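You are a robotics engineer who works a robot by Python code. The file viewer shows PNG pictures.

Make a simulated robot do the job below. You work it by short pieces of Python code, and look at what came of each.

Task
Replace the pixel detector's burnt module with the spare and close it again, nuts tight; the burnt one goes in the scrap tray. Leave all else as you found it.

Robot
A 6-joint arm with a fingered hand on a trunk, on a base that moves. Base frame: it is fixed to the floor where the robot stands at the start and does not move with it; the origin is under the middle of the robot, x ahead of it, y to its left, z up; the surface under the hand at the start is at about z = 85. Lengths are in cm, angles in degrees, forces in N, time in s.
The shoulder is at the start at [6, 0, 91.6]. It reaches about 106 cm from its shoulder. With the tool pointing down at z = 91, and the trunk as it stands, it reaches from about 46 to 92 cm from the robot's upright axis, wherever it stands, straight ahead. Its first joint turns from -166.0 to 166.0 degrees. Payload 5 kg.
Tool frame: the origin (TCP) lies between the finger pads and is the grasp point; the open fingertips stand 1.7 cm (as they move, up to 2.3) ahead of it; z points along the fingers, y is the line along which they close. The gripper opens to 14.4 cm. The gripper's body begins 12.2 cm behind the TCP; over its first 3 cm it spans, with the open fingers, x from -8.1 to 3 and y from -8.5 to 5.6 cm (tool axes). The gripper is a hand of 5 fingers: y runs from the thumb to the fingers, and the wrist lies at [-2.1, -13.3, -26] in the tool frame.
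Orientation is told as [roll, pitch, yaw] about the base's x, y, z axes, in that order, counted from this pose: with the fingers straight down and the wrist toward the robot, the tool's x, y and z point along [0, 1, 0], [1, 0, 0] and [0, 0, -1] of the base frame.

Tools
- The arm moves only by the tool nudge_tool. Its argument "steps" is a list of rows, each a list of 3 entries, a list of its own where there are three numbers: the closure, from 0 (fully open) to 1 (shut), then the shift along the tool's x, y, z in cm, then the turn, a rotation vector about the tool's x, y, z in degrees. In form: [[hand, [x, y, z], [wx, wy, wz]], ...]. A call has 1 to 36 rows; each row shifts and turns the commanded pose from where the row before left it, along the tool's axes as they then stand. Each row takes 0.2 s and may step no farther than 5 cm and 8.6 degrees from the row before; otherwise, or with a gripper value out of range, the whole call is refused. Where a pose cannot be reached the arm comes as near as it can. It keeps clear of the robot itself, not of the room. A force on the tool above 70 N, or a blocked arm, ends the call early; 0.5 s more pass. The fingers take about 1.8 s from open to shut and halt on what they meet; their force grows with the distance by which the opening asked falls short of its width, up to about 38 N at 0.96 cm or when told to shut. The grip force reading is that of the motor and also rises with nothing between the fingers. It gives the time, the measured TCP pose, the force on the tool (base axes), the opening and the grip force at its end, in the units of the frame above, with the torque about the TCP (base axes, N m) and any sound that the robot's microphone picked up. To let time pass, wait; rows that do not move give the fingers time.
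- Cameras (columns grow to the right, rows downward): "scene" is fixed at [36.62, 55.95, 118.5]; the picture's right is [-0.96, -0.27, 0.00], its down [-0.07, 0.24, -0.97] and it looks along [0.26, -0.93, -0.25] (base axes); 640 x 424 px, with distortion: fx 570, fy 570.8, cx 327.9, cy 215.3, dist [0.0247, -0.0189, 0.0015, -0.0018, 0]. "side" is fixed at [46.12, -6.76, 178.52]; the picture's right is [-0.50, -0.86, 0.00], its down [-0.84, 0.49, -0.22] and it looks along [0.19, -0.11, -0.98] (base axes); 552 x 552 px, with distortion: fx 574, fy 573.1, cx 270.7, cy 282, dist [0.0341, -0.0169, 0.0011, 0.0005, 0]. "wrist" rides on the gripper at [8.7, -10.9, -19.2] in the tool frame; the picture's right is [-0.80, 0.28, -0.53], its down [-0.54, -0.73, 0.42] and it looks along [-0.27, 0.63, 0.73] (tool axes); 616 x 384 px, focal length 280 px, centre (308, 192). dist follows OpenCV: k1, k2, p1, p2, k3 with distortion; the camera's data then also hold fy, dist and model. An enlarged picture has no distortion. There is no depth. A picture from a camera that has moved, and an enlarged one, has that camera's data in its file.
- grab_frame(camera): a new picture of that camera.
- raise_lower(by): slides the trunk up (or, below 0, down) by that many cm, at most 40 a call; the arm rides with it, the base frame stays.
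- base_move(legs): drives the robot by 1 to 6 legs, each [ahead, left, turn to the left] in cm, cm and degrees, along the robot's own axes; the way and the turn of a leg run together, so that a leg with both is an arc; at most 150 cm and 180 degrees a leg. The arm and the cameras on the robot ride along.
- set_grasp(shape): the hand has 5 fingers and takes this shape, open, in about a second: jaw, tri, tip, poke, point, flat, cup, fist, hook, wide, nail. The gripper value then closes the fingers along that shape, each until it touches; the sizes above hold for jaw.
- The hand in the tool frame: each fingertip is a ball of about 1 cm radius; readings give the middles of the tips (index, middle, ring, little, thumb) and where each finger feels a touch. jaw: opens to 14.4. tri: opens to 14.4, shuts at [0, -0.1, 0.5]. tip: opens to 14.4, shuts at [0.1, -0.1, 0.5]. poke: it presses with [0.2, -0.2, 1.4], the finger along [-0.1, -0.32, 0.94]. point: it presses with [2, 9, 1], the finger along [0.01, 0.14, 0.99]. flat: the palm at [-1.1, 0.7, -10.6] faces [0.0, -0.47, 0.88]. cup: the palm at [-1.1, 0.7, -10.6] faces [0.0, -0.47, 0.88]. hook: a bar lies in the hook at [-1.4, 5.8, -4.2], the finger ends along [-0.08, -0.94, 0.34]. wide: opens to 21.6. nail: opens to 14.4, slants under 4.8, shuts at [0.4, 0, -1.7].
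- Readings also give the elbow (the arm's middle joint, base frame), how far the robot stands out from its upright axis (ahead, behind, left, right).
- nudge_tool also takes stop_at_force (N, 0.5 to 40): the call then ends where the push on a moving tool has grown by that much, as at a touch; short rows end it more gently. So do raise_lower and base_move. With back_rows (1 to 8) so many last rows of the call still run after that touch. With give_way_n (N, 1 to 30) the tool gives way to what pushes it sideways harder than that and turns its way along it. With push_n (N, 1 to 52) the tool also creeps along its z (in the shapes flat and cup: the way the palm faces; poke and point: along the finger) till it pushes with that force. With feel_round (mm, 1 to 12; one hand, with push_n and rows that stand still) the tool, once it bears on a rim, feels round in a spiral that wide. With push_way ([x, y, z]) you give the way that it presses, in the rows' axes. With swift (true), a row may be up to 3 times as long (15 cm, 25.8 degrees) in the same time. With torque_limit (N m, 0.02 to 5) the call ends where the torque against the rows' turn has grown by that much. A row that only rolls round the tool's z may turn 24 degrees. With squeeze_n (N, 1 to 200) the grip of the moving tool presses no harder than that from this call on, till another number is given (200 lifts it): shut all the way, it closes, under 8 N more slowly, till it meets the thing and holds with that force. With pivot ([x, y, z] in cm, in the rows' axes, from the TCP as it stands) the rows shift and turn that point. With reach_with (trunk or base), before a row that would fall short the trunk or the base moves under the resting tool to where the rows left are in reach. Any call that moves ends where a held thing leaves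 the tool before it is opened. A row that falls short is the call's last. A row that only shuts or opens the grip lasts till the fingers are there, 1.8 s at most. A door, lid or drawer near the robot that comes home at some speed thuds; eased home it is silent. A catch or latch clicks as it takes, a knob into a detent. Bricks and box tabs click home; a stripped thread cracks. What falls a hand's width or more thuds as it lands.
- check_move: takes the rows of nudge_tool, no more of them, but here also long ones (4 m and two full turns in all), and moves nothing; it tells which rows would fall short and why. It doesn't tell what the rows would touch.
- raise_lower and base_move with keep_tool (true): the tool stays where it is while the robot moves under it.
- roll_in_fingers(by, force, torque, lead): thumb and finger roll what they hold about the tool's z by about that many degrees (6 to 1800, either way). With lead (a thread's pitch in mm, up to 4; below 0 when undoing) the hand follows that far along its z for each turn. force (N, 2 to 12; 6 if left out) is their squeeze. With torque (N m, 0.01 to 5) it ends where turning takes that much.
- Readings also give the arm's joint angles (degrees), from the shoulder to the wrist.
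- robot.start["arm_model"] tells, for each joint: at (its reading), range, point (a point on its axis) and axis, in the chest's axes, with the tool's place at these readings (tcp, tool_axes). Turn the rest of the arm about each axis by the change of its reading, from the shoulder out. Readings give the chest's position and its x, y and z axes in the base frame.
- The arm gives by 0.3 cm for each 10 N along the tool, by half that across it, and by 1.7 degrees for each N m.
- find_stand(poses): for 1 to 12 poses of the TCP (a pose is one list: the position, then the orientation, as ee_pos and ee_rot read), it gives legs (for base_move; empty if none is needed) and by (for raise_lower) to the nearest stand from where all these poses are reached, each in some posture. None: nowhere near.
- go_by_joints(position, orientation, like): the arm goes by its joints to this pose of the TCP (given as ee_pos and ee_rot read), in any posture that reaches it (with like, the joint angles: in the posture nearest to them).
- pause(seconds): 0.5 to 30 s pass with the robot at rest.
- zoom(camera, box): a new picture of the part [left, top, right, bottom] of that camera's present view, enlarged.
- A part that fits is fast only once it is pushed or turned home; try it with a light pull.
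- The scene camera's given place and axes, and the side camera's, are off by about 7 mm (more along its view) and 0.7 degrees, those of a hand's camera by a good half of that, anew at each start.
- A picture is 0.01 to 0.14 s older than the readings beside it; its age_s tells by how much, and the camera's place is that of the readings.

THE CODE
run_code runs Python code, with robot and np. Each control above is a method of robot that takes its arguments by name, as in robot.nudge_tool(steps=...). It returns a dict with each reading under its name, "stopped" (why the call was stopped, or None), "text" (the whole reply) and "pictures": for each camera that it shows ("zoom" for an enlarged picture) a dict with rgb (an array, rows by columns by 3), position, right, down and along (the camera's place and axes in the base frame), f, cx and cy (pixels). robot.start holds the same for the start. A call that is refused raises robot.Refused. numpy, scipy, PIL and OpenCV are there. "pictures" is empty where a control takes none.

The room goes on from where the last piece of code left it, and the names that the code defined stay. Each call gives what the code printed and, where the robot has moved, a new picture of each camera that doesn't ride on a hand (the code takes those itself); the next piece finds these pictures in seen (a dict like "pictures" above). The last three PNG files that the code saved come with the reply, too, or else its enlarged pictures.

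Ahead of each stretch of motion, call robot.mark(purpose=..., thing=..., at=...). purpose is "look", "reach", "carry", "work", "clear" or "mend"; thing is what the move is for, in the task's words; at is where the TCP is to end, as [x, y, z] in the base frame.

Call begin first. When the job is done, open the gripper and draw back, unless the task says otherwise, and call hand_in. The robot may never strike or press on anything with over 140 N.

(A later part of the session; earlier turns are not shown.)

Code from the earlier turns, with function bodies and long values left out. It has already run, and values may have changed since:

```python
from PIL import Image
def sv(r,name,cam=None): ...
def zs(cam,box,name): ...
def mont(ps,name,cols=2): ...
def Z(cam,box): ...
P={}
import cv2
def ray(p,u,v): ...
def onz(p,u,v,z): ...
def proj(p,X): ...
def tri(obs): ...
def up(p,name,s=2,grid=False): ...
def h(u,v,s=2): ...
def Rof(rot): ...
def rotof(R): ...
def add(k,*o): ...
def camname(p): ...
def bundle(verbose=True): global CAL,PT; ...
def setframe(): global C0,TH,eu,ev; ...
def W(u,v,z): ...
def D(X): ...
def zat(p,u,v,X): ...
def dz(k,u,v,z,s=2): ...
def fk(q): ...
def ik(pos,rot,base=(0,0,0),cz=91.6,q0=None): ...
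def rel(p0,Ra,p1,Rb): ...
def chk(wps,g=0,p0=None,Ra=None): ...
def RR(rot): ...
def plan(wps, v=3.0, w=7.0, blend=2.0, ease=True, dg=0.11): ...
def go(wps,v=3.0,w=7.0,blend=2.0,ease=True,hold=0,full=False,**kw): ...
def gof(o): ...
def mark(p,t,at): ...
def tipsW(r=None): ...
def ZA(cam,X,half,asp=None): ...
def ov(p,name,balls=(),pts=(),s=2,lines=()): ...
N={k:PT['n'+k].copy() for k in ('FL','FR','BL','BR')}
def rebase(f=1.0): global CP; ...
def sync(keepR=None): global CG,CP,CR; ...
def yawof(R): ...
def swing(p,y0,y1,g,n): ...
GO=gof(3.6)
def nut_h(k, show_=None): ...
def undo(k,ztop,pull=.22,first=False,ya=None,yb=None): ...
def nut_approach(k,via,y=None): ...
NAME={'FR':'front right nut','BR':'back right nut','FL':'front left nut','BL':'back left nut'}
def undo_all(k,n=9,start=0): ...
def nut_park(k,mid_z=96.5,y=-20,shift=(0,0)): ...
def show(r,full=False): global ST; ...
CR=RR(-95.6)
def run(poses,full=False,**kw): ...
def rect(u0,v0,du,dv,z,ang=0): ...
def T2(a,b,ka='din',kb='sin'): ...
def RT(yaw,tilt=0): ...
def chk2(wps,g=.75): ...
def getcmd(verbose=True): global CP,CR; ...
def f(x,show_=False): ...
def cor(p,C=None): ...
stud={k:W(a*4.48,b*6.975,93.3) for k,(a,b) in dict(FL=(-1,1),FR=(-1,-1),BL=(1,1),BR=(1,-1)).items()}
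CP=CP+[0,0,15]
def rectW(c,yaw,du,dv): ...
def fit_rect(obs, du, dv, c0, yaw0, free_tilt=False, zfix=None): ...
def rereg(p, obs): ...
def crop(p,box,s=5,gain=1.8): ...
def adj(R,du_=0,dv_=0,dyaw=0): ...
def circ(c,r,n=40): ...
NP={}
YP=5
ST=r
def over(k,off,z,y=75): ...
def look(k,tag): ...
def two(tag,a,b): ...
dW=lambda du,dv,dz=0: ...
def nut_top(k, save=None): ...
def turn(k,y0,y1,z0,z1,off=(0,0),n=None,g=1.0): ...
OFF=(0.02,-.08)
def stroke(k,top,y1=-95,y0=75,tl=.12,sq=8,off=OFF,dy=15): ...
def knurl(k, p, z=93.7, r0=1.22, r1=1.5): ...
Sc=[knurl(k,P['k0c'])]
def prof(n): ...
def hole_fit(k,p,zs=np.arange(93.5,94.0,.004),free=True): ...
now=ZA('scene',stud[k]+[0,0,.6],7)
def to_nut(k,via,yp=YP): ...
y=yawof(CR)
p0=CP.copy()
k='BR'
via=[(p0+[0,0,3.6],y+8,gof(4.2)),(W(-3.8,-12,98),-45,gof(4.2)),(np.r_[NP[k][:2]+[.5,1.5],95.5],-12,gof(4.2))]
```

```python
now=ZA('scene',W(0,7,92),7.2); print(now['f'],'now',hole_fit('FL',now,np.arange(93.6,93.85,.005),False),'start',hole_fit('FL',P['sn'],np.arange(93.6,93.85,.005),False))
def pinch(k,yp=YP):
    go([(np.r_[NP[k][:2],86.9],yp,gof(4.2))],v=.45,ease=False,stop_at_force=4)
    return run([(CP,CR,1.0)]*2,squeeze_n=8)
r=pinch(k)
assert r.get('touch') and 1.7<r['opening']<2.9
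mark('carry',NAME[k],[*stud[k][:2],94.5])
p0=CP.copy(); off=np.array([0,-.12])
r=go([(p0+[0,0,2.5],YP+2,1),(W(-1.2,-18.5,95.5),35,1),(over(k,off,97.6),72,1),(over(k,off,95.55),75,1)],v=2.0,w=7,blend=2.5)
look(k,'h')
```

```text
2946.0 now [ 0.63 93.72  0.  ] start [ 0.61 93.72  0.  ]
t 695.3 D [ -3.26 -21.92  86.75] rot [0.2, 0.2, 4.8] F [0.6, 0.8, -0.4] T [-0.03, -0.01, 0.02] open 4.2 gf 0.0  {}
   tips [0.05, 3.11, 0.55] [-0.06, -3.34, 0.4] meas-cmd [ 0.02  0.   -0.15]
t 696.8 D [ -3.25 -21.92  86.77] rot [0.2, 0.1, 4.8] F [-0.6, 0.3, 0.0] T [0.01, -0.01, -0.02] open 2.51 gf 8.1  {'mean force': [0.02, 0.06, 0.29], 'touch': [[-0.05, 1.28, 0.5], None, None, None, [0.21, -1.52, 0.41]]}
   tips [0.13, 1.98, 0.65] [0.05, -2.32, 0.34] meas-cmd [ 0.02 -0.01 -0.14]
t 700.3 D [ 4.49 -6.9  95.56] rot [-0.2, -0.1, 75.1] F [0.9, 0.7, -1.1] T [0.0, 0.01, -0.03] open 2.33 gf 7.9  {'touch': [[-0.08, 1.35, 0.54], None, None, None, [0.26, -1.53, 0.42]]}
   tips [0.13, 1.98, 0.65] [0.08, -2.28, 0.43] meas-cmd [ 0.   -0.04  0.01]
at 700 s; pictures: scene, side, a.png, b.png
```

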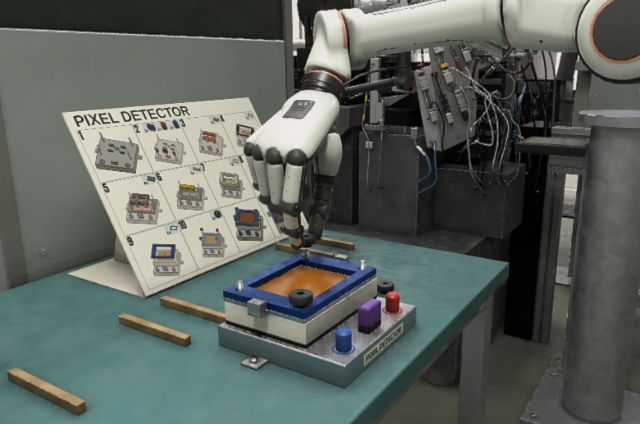

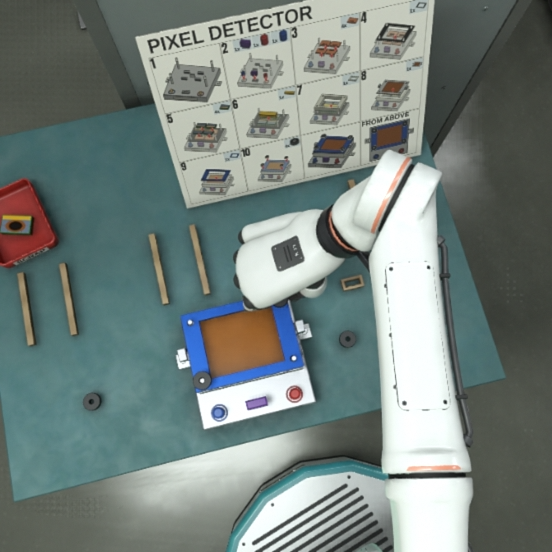

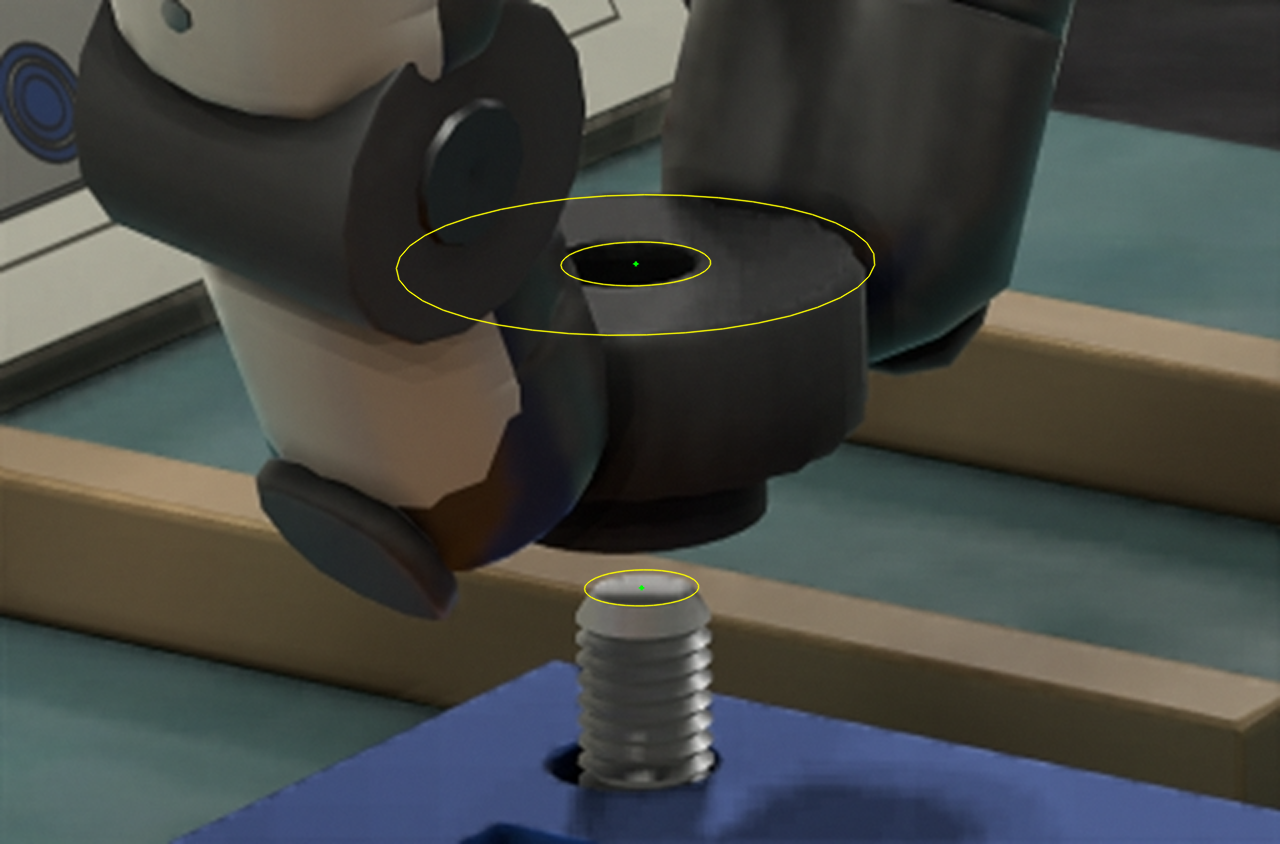

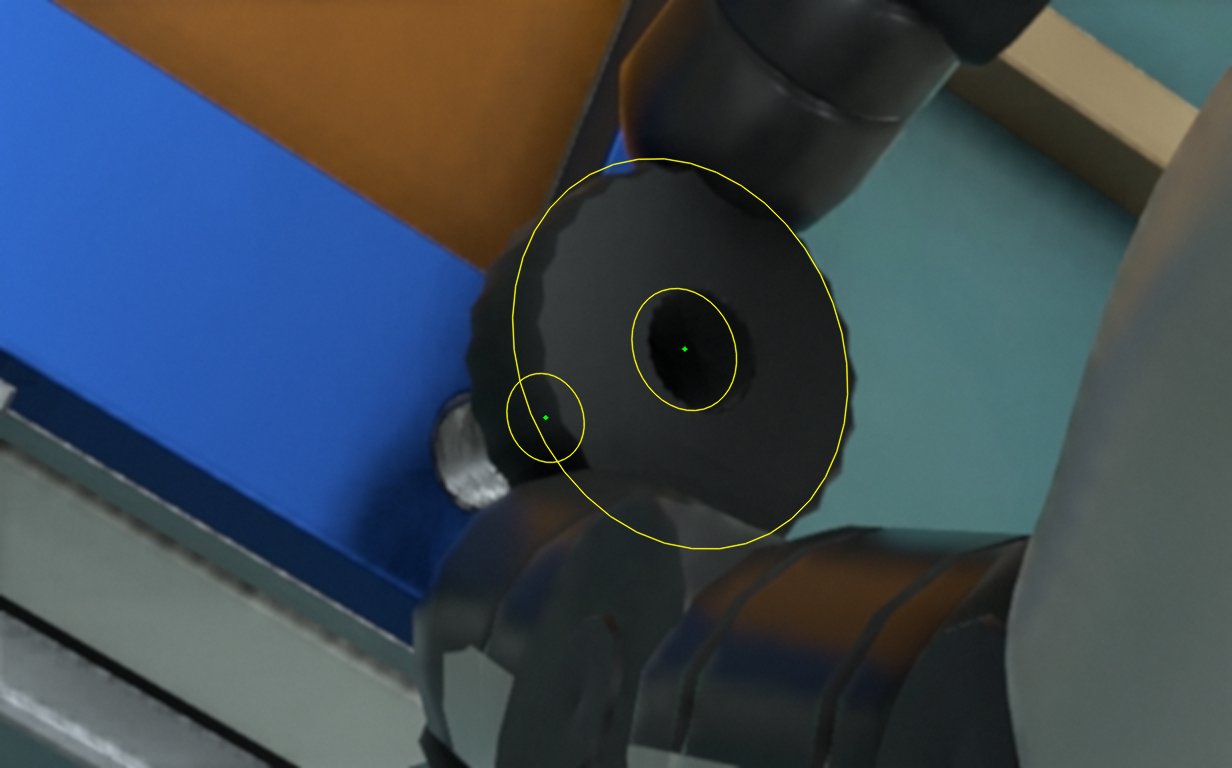

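```python
def offs(k,a,b,tag='h'):
    X,res=tri([(cor(P[tag+'c']),*h(*a,2)),(cor(P[tag+'w']),*h(*b,2))]); d=D(X)-D(stud[k]); print('hole',d,X[2],res,'below TCP',ST['ee_pos'][2]-X[2]); return d,X
d,X=offs(k,(628,263),(700,352))
print('frame hole by wrist',D(onz(cor(P['hw']),*h(478,452,2),92.22))-D(stud[k]))
print('by side',D(onz(cor(P['stS']),*h(853,254,2),92.22))-D(stud[k]))
```

```text
hole [0.08 0.01 1.97] 95.27333343414028 [0.04, 0.04] below TCP 0.2866665658597185
frame hole by wrist [ 0.02  0.01 -1.08]
by side [ 0.   -0.1  -1.08]
at 700 s; pictures: none, as the robot has not moved
```

```python
def set_on(k,du,dv,below):
    p=CP+dW(du,dv)
    r=go([(np.r_[p[:2],95.0+below],75,1),(np.r_[p[:2],94.08+below],75,1)],v=.2,ease=False,blend=.1,stop_at_force=3)
    t=nut_top(k,'a.png'); print('cmd',CP,'top',t,r['stopped']); return t[0]
def first(k,below):
    o=RR(75).T@np.r_[stud[k][:2]-CP[:2],0]; o=np.clip(o[:2],-.25,.25); o=(o+np.array([0,-.14]))/2
    mark('work',NAME[k],[*stud[k][:2],94.14])
    z=94.2+below-.1
    r=run(turn(k,75,-95,z,z-.07,off=o),squeeze_n=8,torque_limit=.12); t=nut_top(k,'b.png'); print(1,t,r['stopped']); return t[0]
t=set_on(k,-.05,0,.29)
if abs(t-94.21)<.08 and ST['ee_pos'][2]<94.7: t=first(k,.29)
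```

```text
(commanded pose taken from the reading)
t 702.4 D [ 4.59 -6.79 94.55] rot [-0.2, -0.1, 75.0] F [0.6, -1.6, 0.9] T [-0.02, -0.02, 0.01] open 2.52 gf 8.1 STOP stopped in row 6: the force on the tool changed by as much as was aske {'touch': [[-0.19, 1.13, 0.44], None, None, None, [0.2, -1.58, 0.44]]}
   tips [0.06, 1.95, 0.54] [-0.02, -2.34, 0.43] meas-cmd [0. 0. 0.]
cmd [ 60.52 -15.74  94.54] top (np.float64(94.21), 0.39) stopped in row 6: the force on the tool changed by as much as was asked; the commanded pose now lies on the row's line, as far along as the tool got
t 705.7 D [ 4.54 -7.08 94.3 ] rot [0.5, 0.1, -95.1] F [-1.3, -0.8, 4.2] T [0.0, -0.03, 0.03] open 2.49 gf 7.4  {'touch': [[-0.18, 1.18, 0.45], None, None, None, [0.2, -1.49, 0.37]]}
   tips [0.12, 1.97, 0.5] [-0.01, -2.23, 0.25] meas-cmd [-0.   -0.   -0.02]
1 (np.float64(94.14), 0.32) None
at 706 s; pictures: scene, side, a.png, b.png
```

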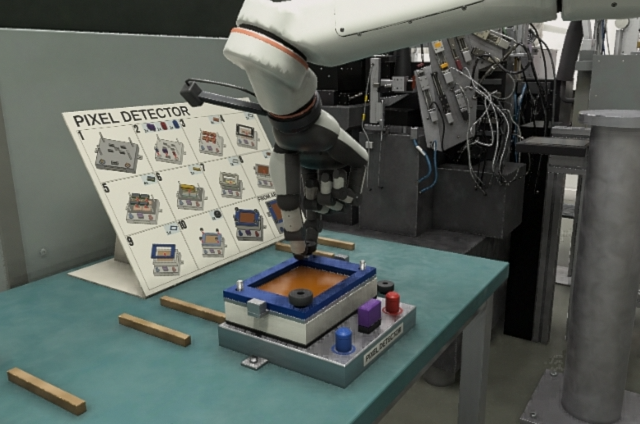

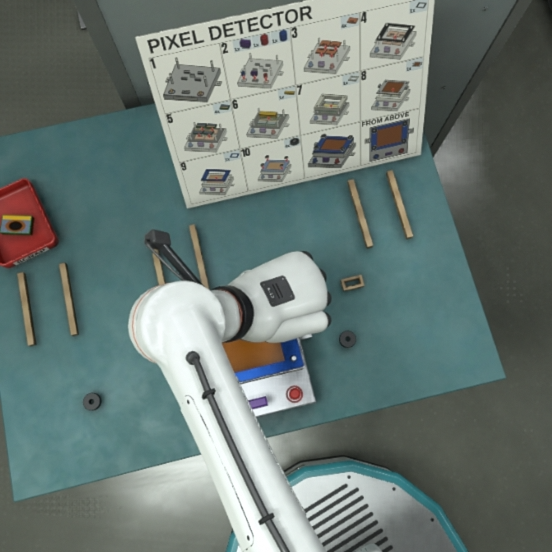

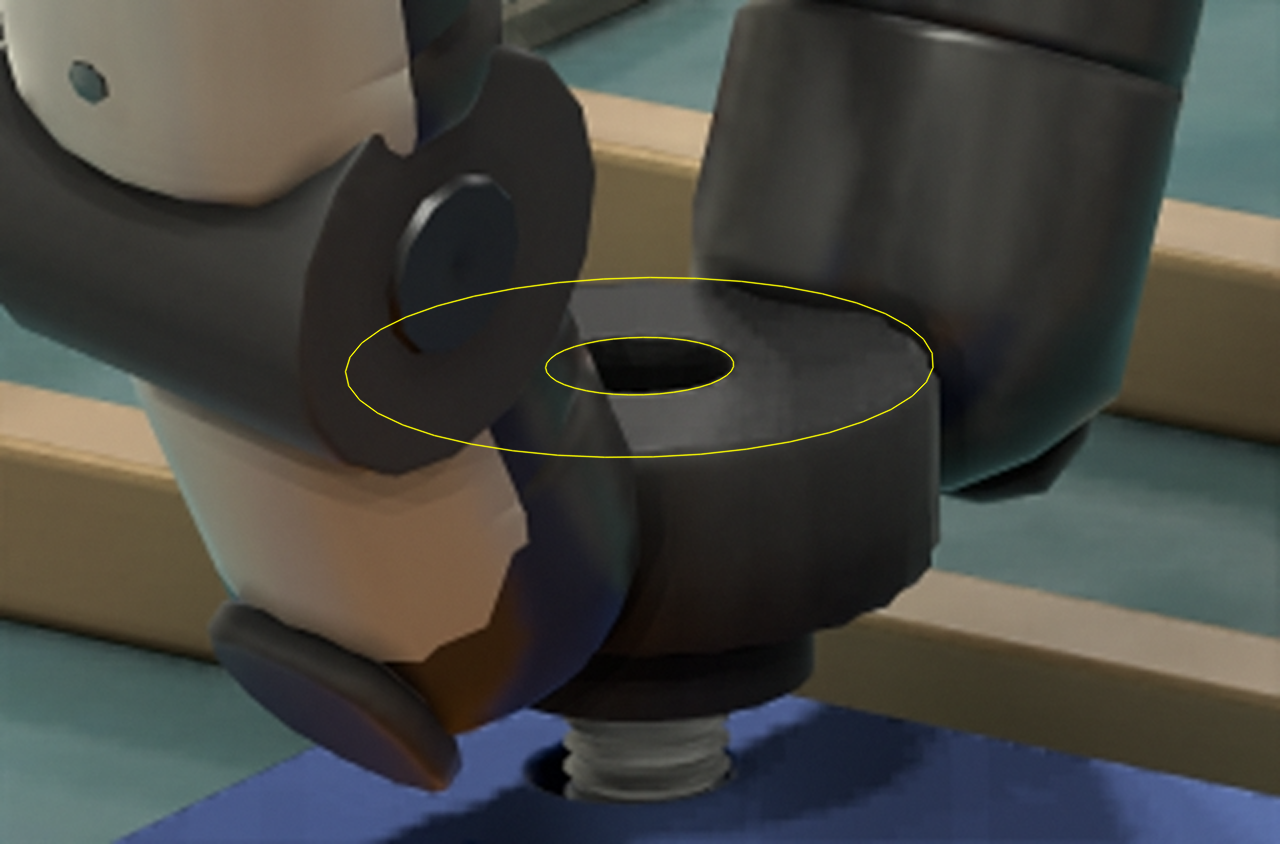

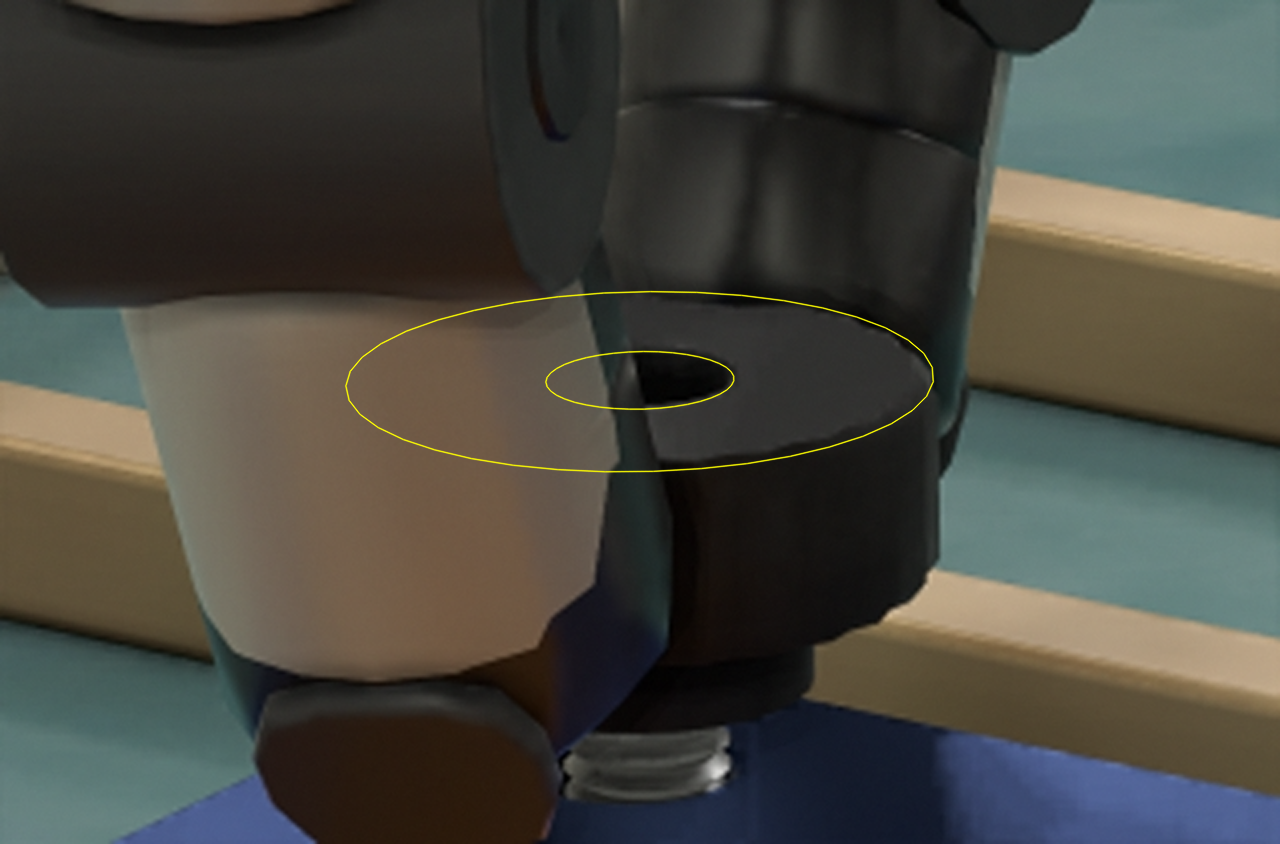

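```python
def rundown(k,i0=2,i1=8):
    for i in range(i0,i1+1):
        top=94.2-.059*(i-1)
        r=stroke(k,top); t=nut_top(k,'a.png')
        print(i,'expected %.2f'%(top-.059),t,r['stopped'])
        if r['stopped'] or (t[1]>.12 and abs(t[0]-top+.059)>.1): return False
    return True
ok=rundown(k)
def centroid_z(k,p,z0=93.71):
    # darkness-weighted centre of the hole, turned into a height
    q=cor(p); g=p['rgb'].astype(np.float64).mean(2); z=z0
    for it in range(3):
        c=np.r_[stud[k][:2],z]
        def mask(r):
            m=np.zeros(g.shape,np.uint8); cv2.fillPoly(m,[np.round(np.array([proj(q,X) for X in circ(c,r)])*16).astype(np.int32)],1,shift=4); return m>0
        bg=np.median(g[mask(1.1)&~mask(.8)]); dk=np.median(g[mask(.3)])
        w=np.clip(((bg-g)/(bg-dk)-.2)/.6,0,1)*mask(.75); vv,uu=np.indices(g.shape); v=(w*vv).sum()/w.sum()
        v0=proj(q,c)[1]; v1=proj(q,c+[0,0,.1])[1]; z+=.1*(v-v0)/(v1-v0)
    return round(float(z),4)
print('start',centroid_z('FL',P['sn']),'f',P['sn']['f'])
for hw in (6.9,7.0,7.1,7.2): 
    now=ZA('scene',W(0,7,92),hw); print('now',centroid_z('FL',now),now['f'])
```

```text
t 714.7 D [ 4.52 -7.06 94.35] rot [-0.1, -0.1, -94.7] F [-0.1, 2.6, 0.1] T [0.04, -0.01, 0.0] open 2.44 gf 8.1  {'touch': [[0.17, 1.19, 0.53], None, None, None, [-0.14, -1.43, 0.39]]}
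   tips [0.12, 1.97, 0.5] [-0.01, -2.23, 0.25] meas-cmd [ 0.04 -0.01 -0.  ]
2 expected 94.08 (np.float64(94.095), 0.21) None
t 723.0 D [ 4.43 -7.07 94.46] rot [0.3, 0.1, -95.1] F [-1.1, 3.1, 1.1] T [0.03, 0.02, 0.06] open 1.9 gf 7.7  {'touch': [[0.01, 1.21, 0.56], None, None, None, [0.12, -1.43, 0.54]]}
   tips [0.06, 2.03, 0.65] [0.06, -2.26, 0.4] meas-cmd [-0.05  0.    0.17]
3 expected 94.02 (np.float64(94.02), 0.22) None
t 731.4 D [ 4.42 -7.02 94.09] rot [0.4, 0.2, -95.0] F [-0.2, 1.4, 1.2] T [0.02, -0.06, 0.04] open 2.17 gf 8.0  {'touch': [[-0.11, 1.26, 0.65], None, None, None, [0.06, -1.39, 0.33]]}
   tips [0.2, 2.0, 0.57] [-0.15, -2.3, 0.35] meas-cmd [-0.04  0.05 -0.14]
4 expected 93.96 (np.float64(93.985), 0.19) None
t 739.7 D [ 4.61 -7.09 94.18] rot [0.0, 0.2, -95.1] F [0.1, -1.3, -0.3] T [-0.01, -0.04, 0.04] open 2.43 gf 3.5  {'touch': [[0.22, 1.23, 0.63], None, None, None, [-0.08, -1.5, 0.35]]}
   tips [0.2, 2.0, 0.57] [0.1, -2.35, 0.37] meas-cmd [ 0.12 -0.07  0.01]
5 expected 93.91 (np.float64(93.93), 0.23) None
t 748.0 D [ 4.53 -7.07 94.25] rot [0.2, 0.1, -95.0] F [0.8, 0.7, -0.4] T [0.01, 0.04, 0.01] open 1.92 gf 7.7  {'touch': [[0.08, 1.24, 0.67], None, None, None, [0.02, -1.43, 0.5]]}
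   tips [0.07, 1.93, 0.59] [0.02, -2.32, 0.39] meas-cmd [ 0.05 -0.03  0.11]
6 expected 93.85 (np.float64(93.875), 0.16) None
t 756.2 D [ 4.35 -7.05 94.19] rot [0.3, 0.1, -95.3] F [2.4, -0.1, 0.3] T [-0.04, -0.01, 0.06] open 1.94 gf 7.8  {'touch': [[0.0, 1.18, 0.6], None, None, None, [0.2, -1.5, 0.38]]}
   tips [0.07, 1.93, 0.59] [0.12, -2.28, 0.38] meas-cmd [-0.12  0.04  0.05]
7 expected 93.79 (np.float64(93.8), 0.2) None
t 763.8 D [ 4.6  -7.11 94.13] rot [0.3, -0.1, -95.0] F [-0.3, 0.3, 2.1] T [0.03, 0.0, 0.02] open 2.18 gf 8.1  {'touch': [[-0.09, 1.34, 0.61], None, None, None, [0.31, -1.52, 0.47]]}
   tips [0.1, 2.02, 0.57] [0.12, -2.28, 0.38] meas-cmd [ 0.1  -0.08 -0.01]
8 expected 93.73 (np.float64(93.745), 0.22) None
start 93.7169 f 3018.4
now 93.7082 3056.0
now 93.7094 3018.4
now 93.7082 2981.8
now 93.7081 2946.0
at 764 s; pictures: scene, side, a.png
```

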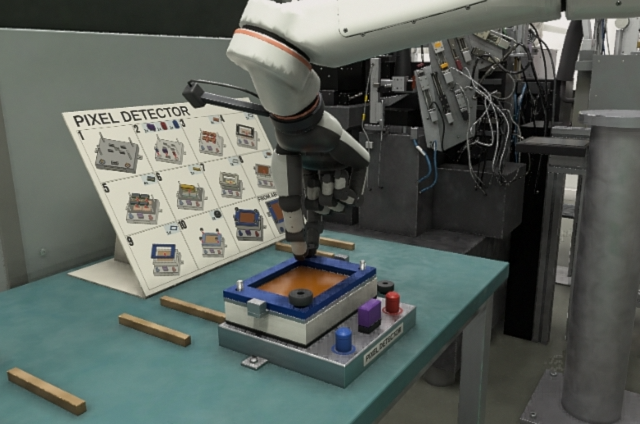

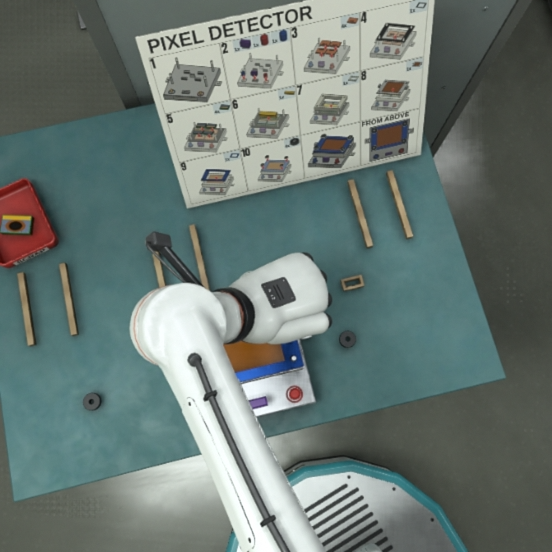

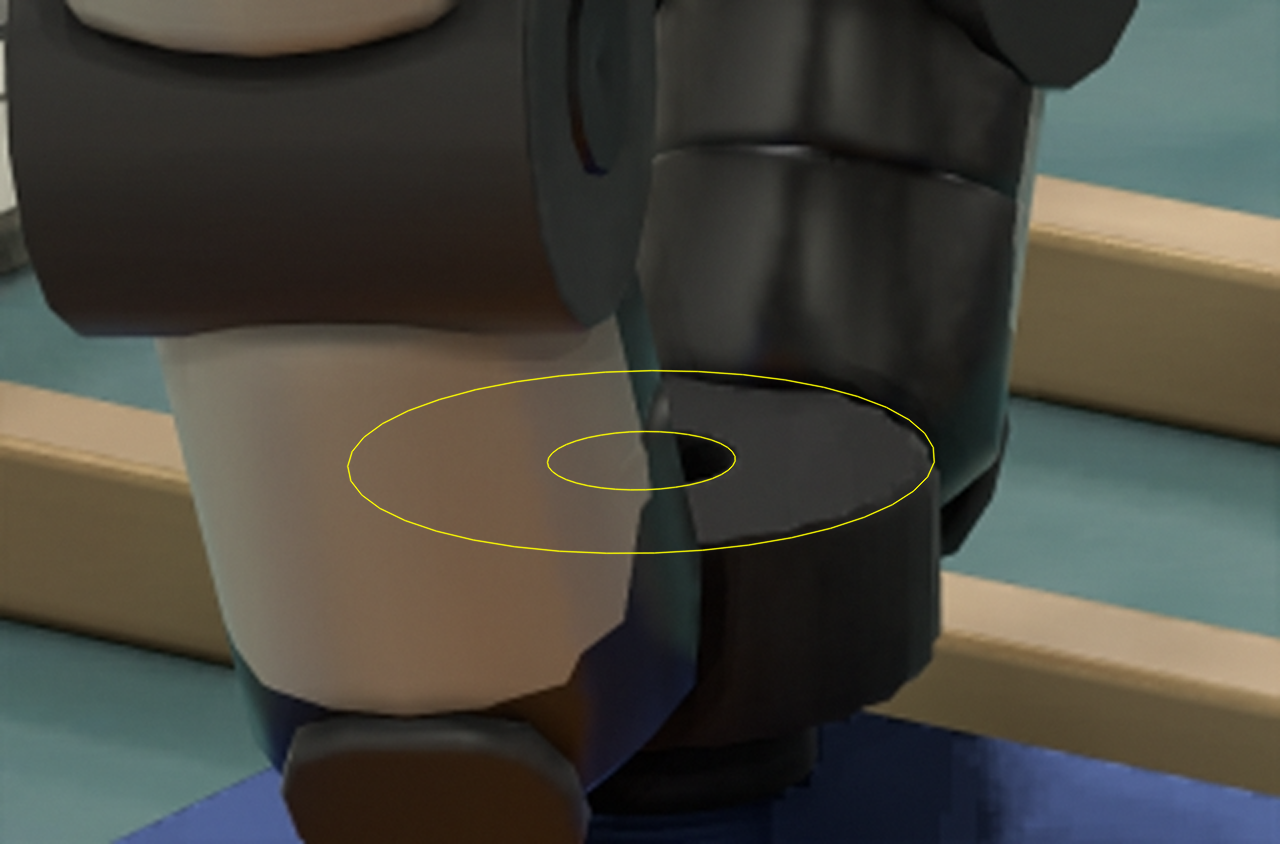

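```python
def final(k,y0=75,y1=-95):
    yc=yawof(CR); nb=max(4,int(np.ceil(abs(yc-y0)/21+1.6)))
    ps=[(CP,CR,GO)]+turn(k,yc,y0,CP[2],94.15,OFF,nb,GO); ps+=[(ps[-1][0],ps[-1][1],1.0)]
    ys=[y0-4,y0-12,y0-24,y0-36,y0-48,y0-58,y0-66]; ys+=list(np.arange(y0-73,y1-1,-7.0))
    ps+=[(over(k,np.array(OFF),94.14,y),RR(y),1.0) for y in ys]
    print(len(ps)); r=run(ps[:36],squeeze_n=16,torque_limit=.13)
    print('yaw',yawof(CR),r['torque'],r['stopped'],r.get('sound')); return r
r=final(k); print(r['text']); print(nut_top(k,'a.png'))
```

```text
33
t 773.2 D [ 4.49 -7.02 94.12] rot [0.4, 0.0, -89.3] F [-1.7, -0.5, -0.3] T [0.08, 0.04, 0.07] open 2.26 gf 16.0  {'touch': [[0.12, 1.19, 0.57], None, None, None, [0.02, -1.4, 0.63]]}
   tips [0.09, 1.91, 0.47] [0.03, -2.17, 0.37] meas-cmd [ 0.01  0.03 -0.02]
yaw -88.99786338024593 [0.08, 0.04, 0.07] None None
clock: 773.2
ee_pos: [60.56, -15.89, 94.12]
ee_rot: [0.4, 0.0, -89.3]
force: [-1.7, -0.5, -0.3]
torque: [0.08, 0.04, 0.07]
opening: 2.26
grip_force: 16.0
shape: tip
fingertips: [[0.09, 1.91, 0.47], [-1.21, -0.26, -8.36], [-3.58, -0.55, -9.31], [-5.27, -0.71, -10.07], [0.03, -2.17, 0.37]]
touch: [[0.12, 1.19, 0.57], -, -, -, [0.02, -1.4, 0.63]]
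joint angles: [2.8, 12.0, 0.0, 90.6, -65.5, 92.5, 67.5]
elbow: [17.22, -0.63, 125.14]
joints allow a turn about the tool's z of: [60.0, -180.0]
trunk travel left (down, up): [-32.5, 26.5]
robot x, y, heading: [-0.08, 0.29, -0.1]
stands out: [70.8, 31.9, 31.9, 31.9]
chest position: [0.04, 0.08, 91.54]
chest axes: [[1.0, -0.0029, -0.001], [0.0029, 1.0, -0.0002], [0.001, 0.0002, 1.0]]
(np.float64(94.525), -0.02)
at 773 s; pictures: scene, side, a.png
```

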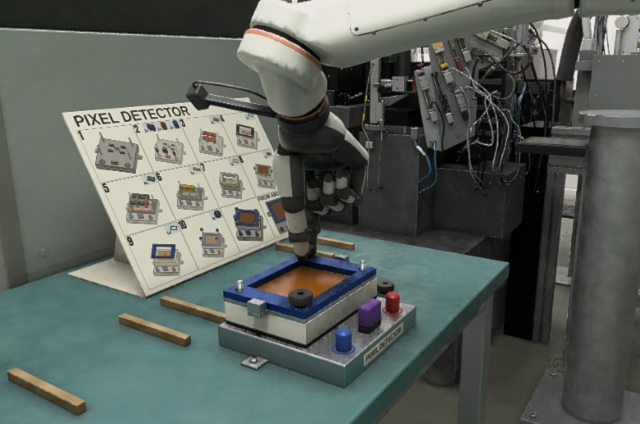

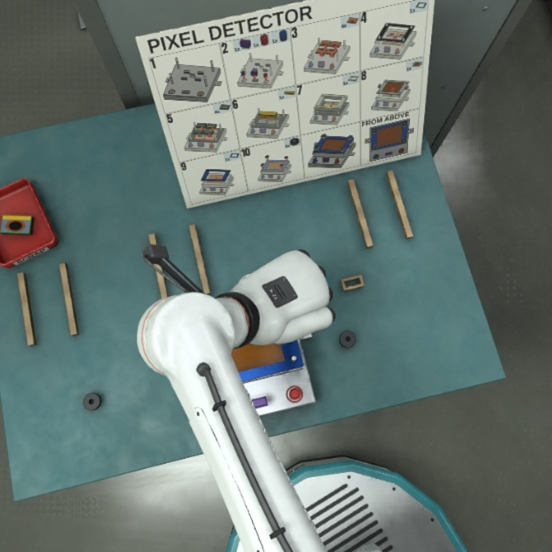

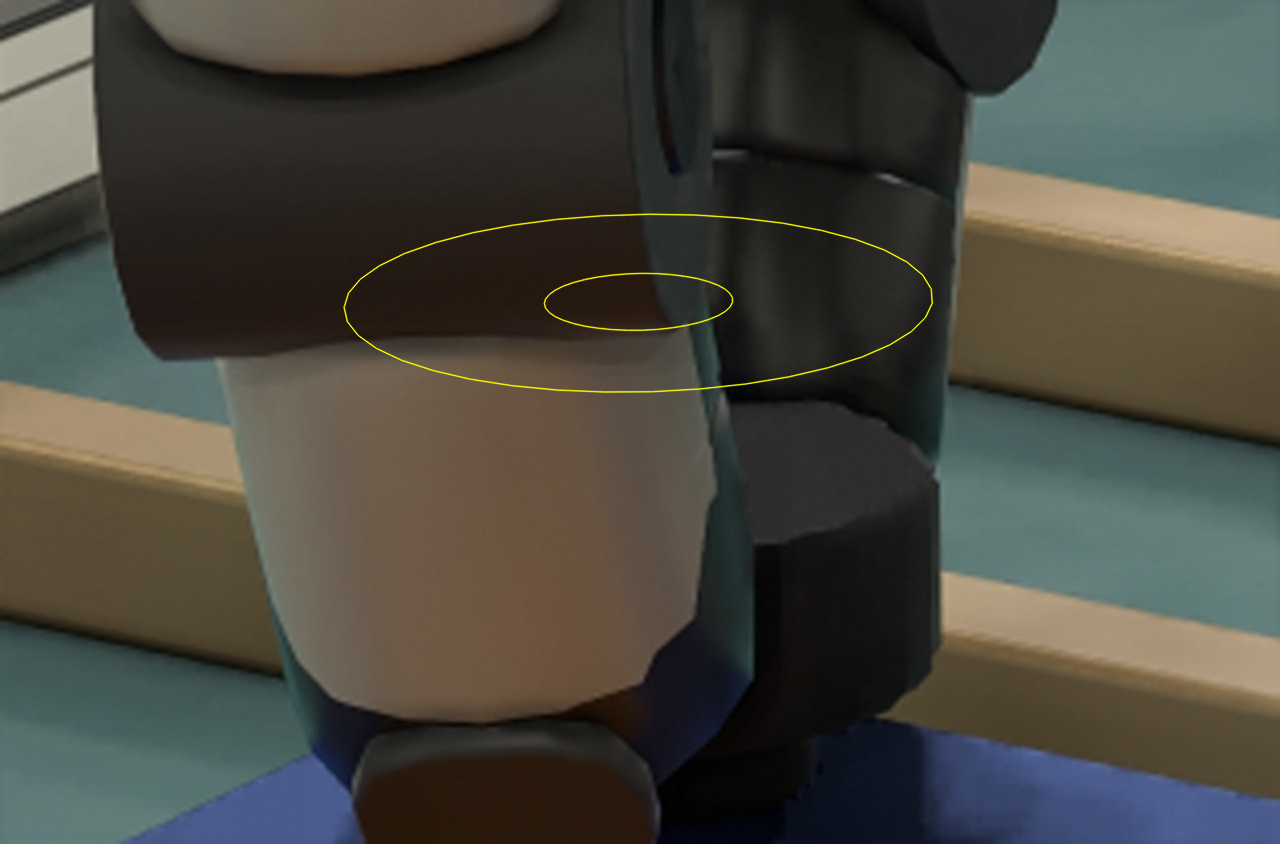

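```python
y=yawof(CR)
r=run(turn(k,y,-122,94.14,94.14,OFF,7),squeeze_n=16,torque_limit=.11)
print(yawof(CR),r['torque'],r['stopped'],r.get('sound'))
print([robot.pause(seconds=.5)['torque'][2] for i in range(2)])
print(nut_top(k,'a.png')); print(r['text'][:900])
```

```text
t 775.0 D [ 4.52 -7.06 94.17] rot [0.3, 0.0, -121.7] F [-1.1, 0.3, 2.1] T [0.06, 0.02, 0.19] open 2.04 gf 16.1  {'touch': [[0.04, 1.15, 0.65], None, None, None, [-0.06, -1.39, 0.62]]}
   tips [0.17, 1.94, 0.63] [-0.08, -2.18, 0.36] meas-cmd [ 0.07 -0.03  0.03]
-121.99058503982567 [0.06, 0.02, 0.19] None None
[0.16, 0.2]
(np.float64(93.68), 0.59)
clock: 775.0
ee_pos: [60.58, -15.93, 94.17]
ee_rot: [0.3, 0.0, -121.7]
force: [-1.1, 0.3, 2.1]
torque: [0.06, 0.02, 0.19]
opening: 2.04
grip_force: 16.1
shape: tip
fingertips: [[0.17, 1.94, 0.63], [-1.21, -0.26, -8.36], [-3.58, -0.55, -9.31], [-5.27, -0.71, -10.07], [-0.08, -2.18, 0.36]]
touch: [[0.04, 1.15, 0.65], -, -, -, [-0.06, -1.39, 0.62]]
joint angles: [3.2, 25.0, 0.0, 72.8, -75.9, 124.0, 74.6]
elbow: [24.56, -0.89, 122.01]
joints allow a turn about the tool's z of: [30.0, -220.0]
trunk travel left (down, up): [-32.5, 26.5]
robot x, y, heading: [-0.08, 0.29, -0.1]
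stands out: [76.5, 31.9, 31.9, 31.9]
chest position: [0.04, 0.1, 91.55]
chest axes: [[1.0, -0.0027, -0.001], [0.0027, 1.0, -0.0003], [0.001, 0.0003, 1.0]]
at 776 s; pictures: scene, side, a.png
```

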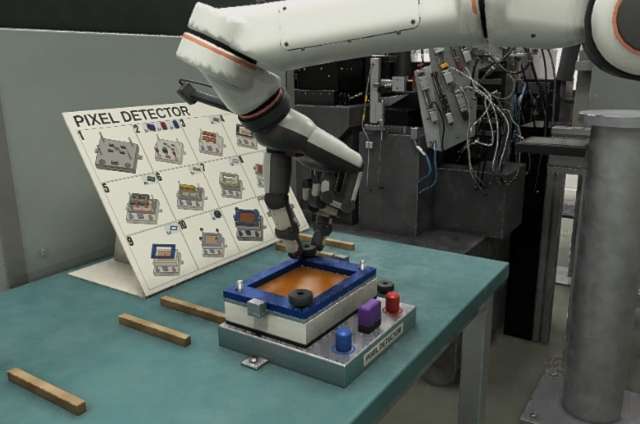

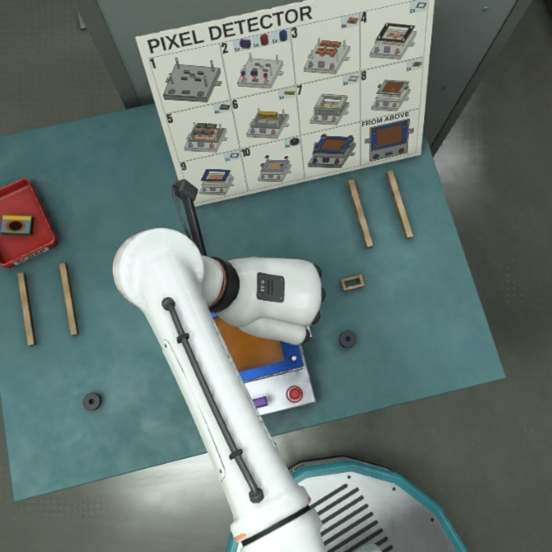

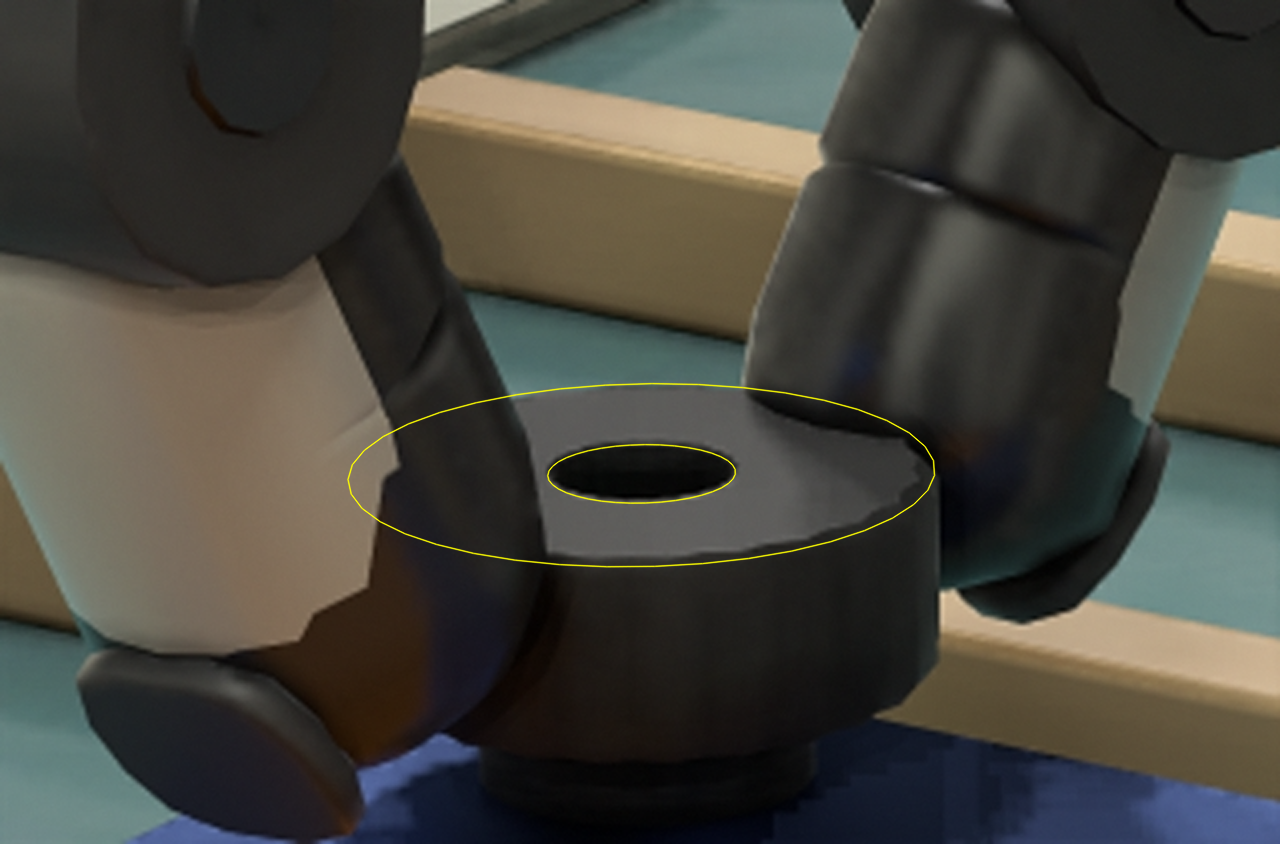

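```python
mark('clear',NAME[k],[*stud[k][:2],97])
r=run([(CP,CR,gof(4.2))])
y=yawof(CR); p0=CP.copy(); k='FR'
via=[(p0+[0,0,3.4],y+14,gof(4.2)),(W(.3,-13,98),-55,gof(4.2)),(np.r_[NP[k][:2]+[.3,.2],95.5],-18,gof(4.2))]
print(chk2([(a,b) for a,b,c in via]))
to_nut(k,via)
```

```text
t 777.5 D [ 4.53 -7.19 94.11] rot [0.3, -0.2, -121.9] F [-0.2, 0.8, 0.4] T [-0.02, -0.04, -0.04] open 4.44 gf 0.0  {'mean force': [-0.63, 0.38, 0.69]}
   tips [0.12, 3.17, 0.56] [-0.07, -3.29, 0.41] meas-cmd [ 0.05 -0.15 -0.04]
every row is in reach
t 782.4 D [ -3.06 -16.61  88.06] rot [0.0, 0.2, 4.8] F [-0.2, -0.6, -0.4] T [0.02, 0.02, -0.01] open 4.2 gf 0.0  {}
   tips [0.12, 3.17, 0.56] [-0.05, -3.29, 0.44] meas-cmd [-0.06 -0.01  0.06]
at 782 s; pictures: scene, side, a.png, b.png
```

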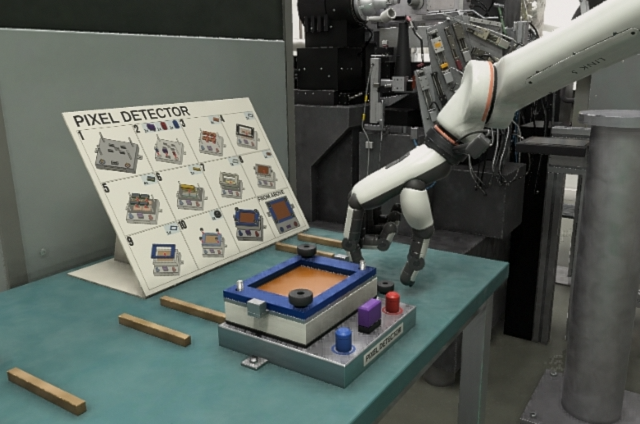

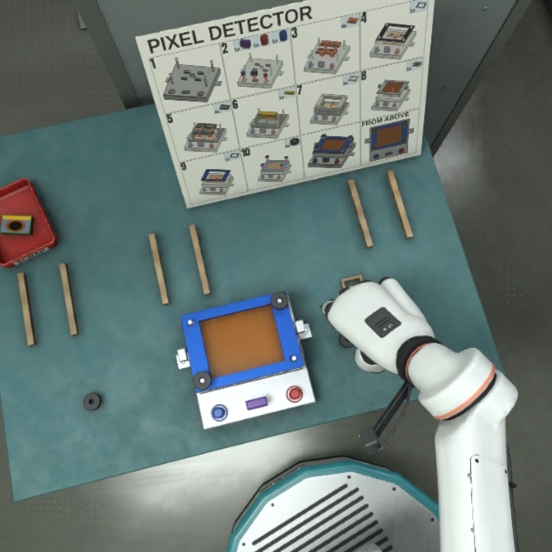

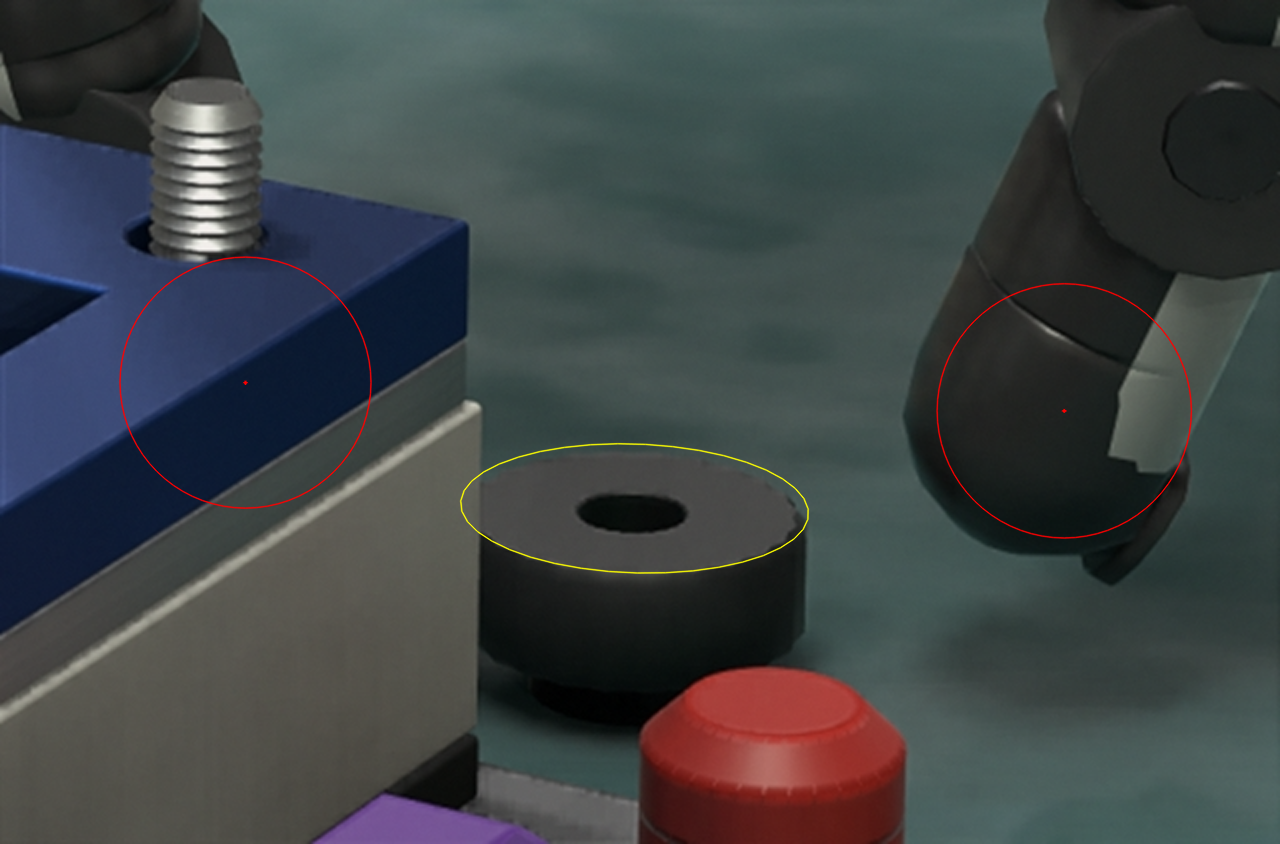

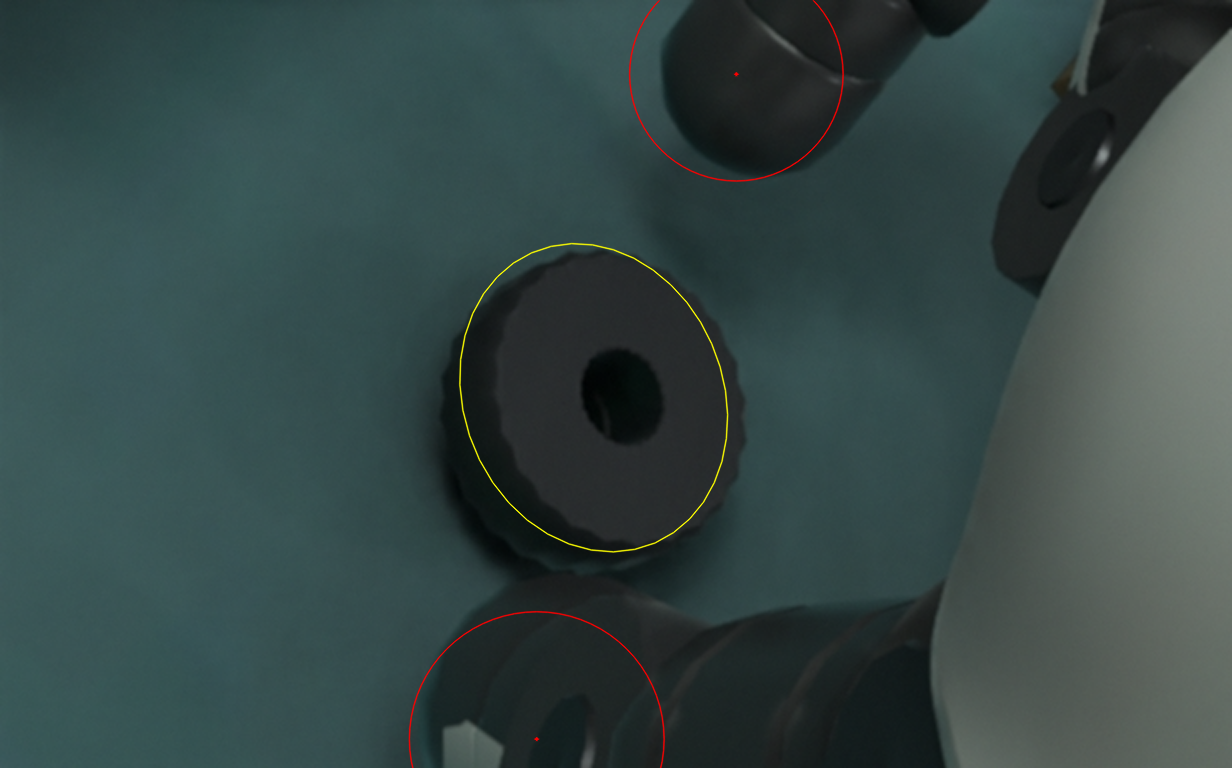

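```python
r=pinch(k)
assert r.get('touch') and 1.7<r['opening']<2.9
mark('carry',NAME[k],[*stud[k][:2],94.5])
p0=CP.copy(); off=np.array([0,-.12])
r=go([(p0+[0,0,2.5],YP+2,1),(W(-3.3,-15.3,95.8),38,1),(over(k,off,97.6),72,1),(over(k,off,95.55),75,1)],v=2.0,w=7,blend=2.5)
look(k,'h')
```

```text
t 783.4 D [ -2.89 -16.66  86.79] rot [0.0, 0.2, 4.8] F [1.0, -0.5, 0.4] T [-0.04, 0.0, 0.01] open 4.2 gf 0.1  {}
   tips [0.12, 3.17, 0.56] [-0.05, -3.29, 0.44] meas-cmd [ 0.08 -0.11 -0.11]
t 785.1 D [ -2.9  -16.66  86.83] rot [0.0, 0.2, 4.8] F [-0.8, 0.8, 0.3] T [-0.02, -0.02, 0.0] open 2.5 gf 7.9  {'mean force': [-0.08, 0.24, -0.07], 'touch': [[-0.21, 1.55, 0.5], None, None, None, [0.07, -1.27, 0.37]]}
   tips [-0.01, 2.31, 0.49] [0.02, -2.08, 0.36] meas-cmd [ 0.06 -0.09 -0.07]
t 788.3 D [-4.34 -6.89 95.48] rot [-0.1, -0.1, 74.9] F [0.7, -0.2, 0.5] T [0.0, 0.01, 0.04] open 2.31 gf 8.5  {'touch': [[-0.08, 1.48, 0.48], None, None, None, [0.12, -1.15, 0.48]]}
   tips [0.01, 2.17, 0.62] [0.06, -1.98, 0.36] meas-cmd [ 0.13 -0.07 -0.07]
at 788 s; pictures: scene, side, a.png, b.png
```

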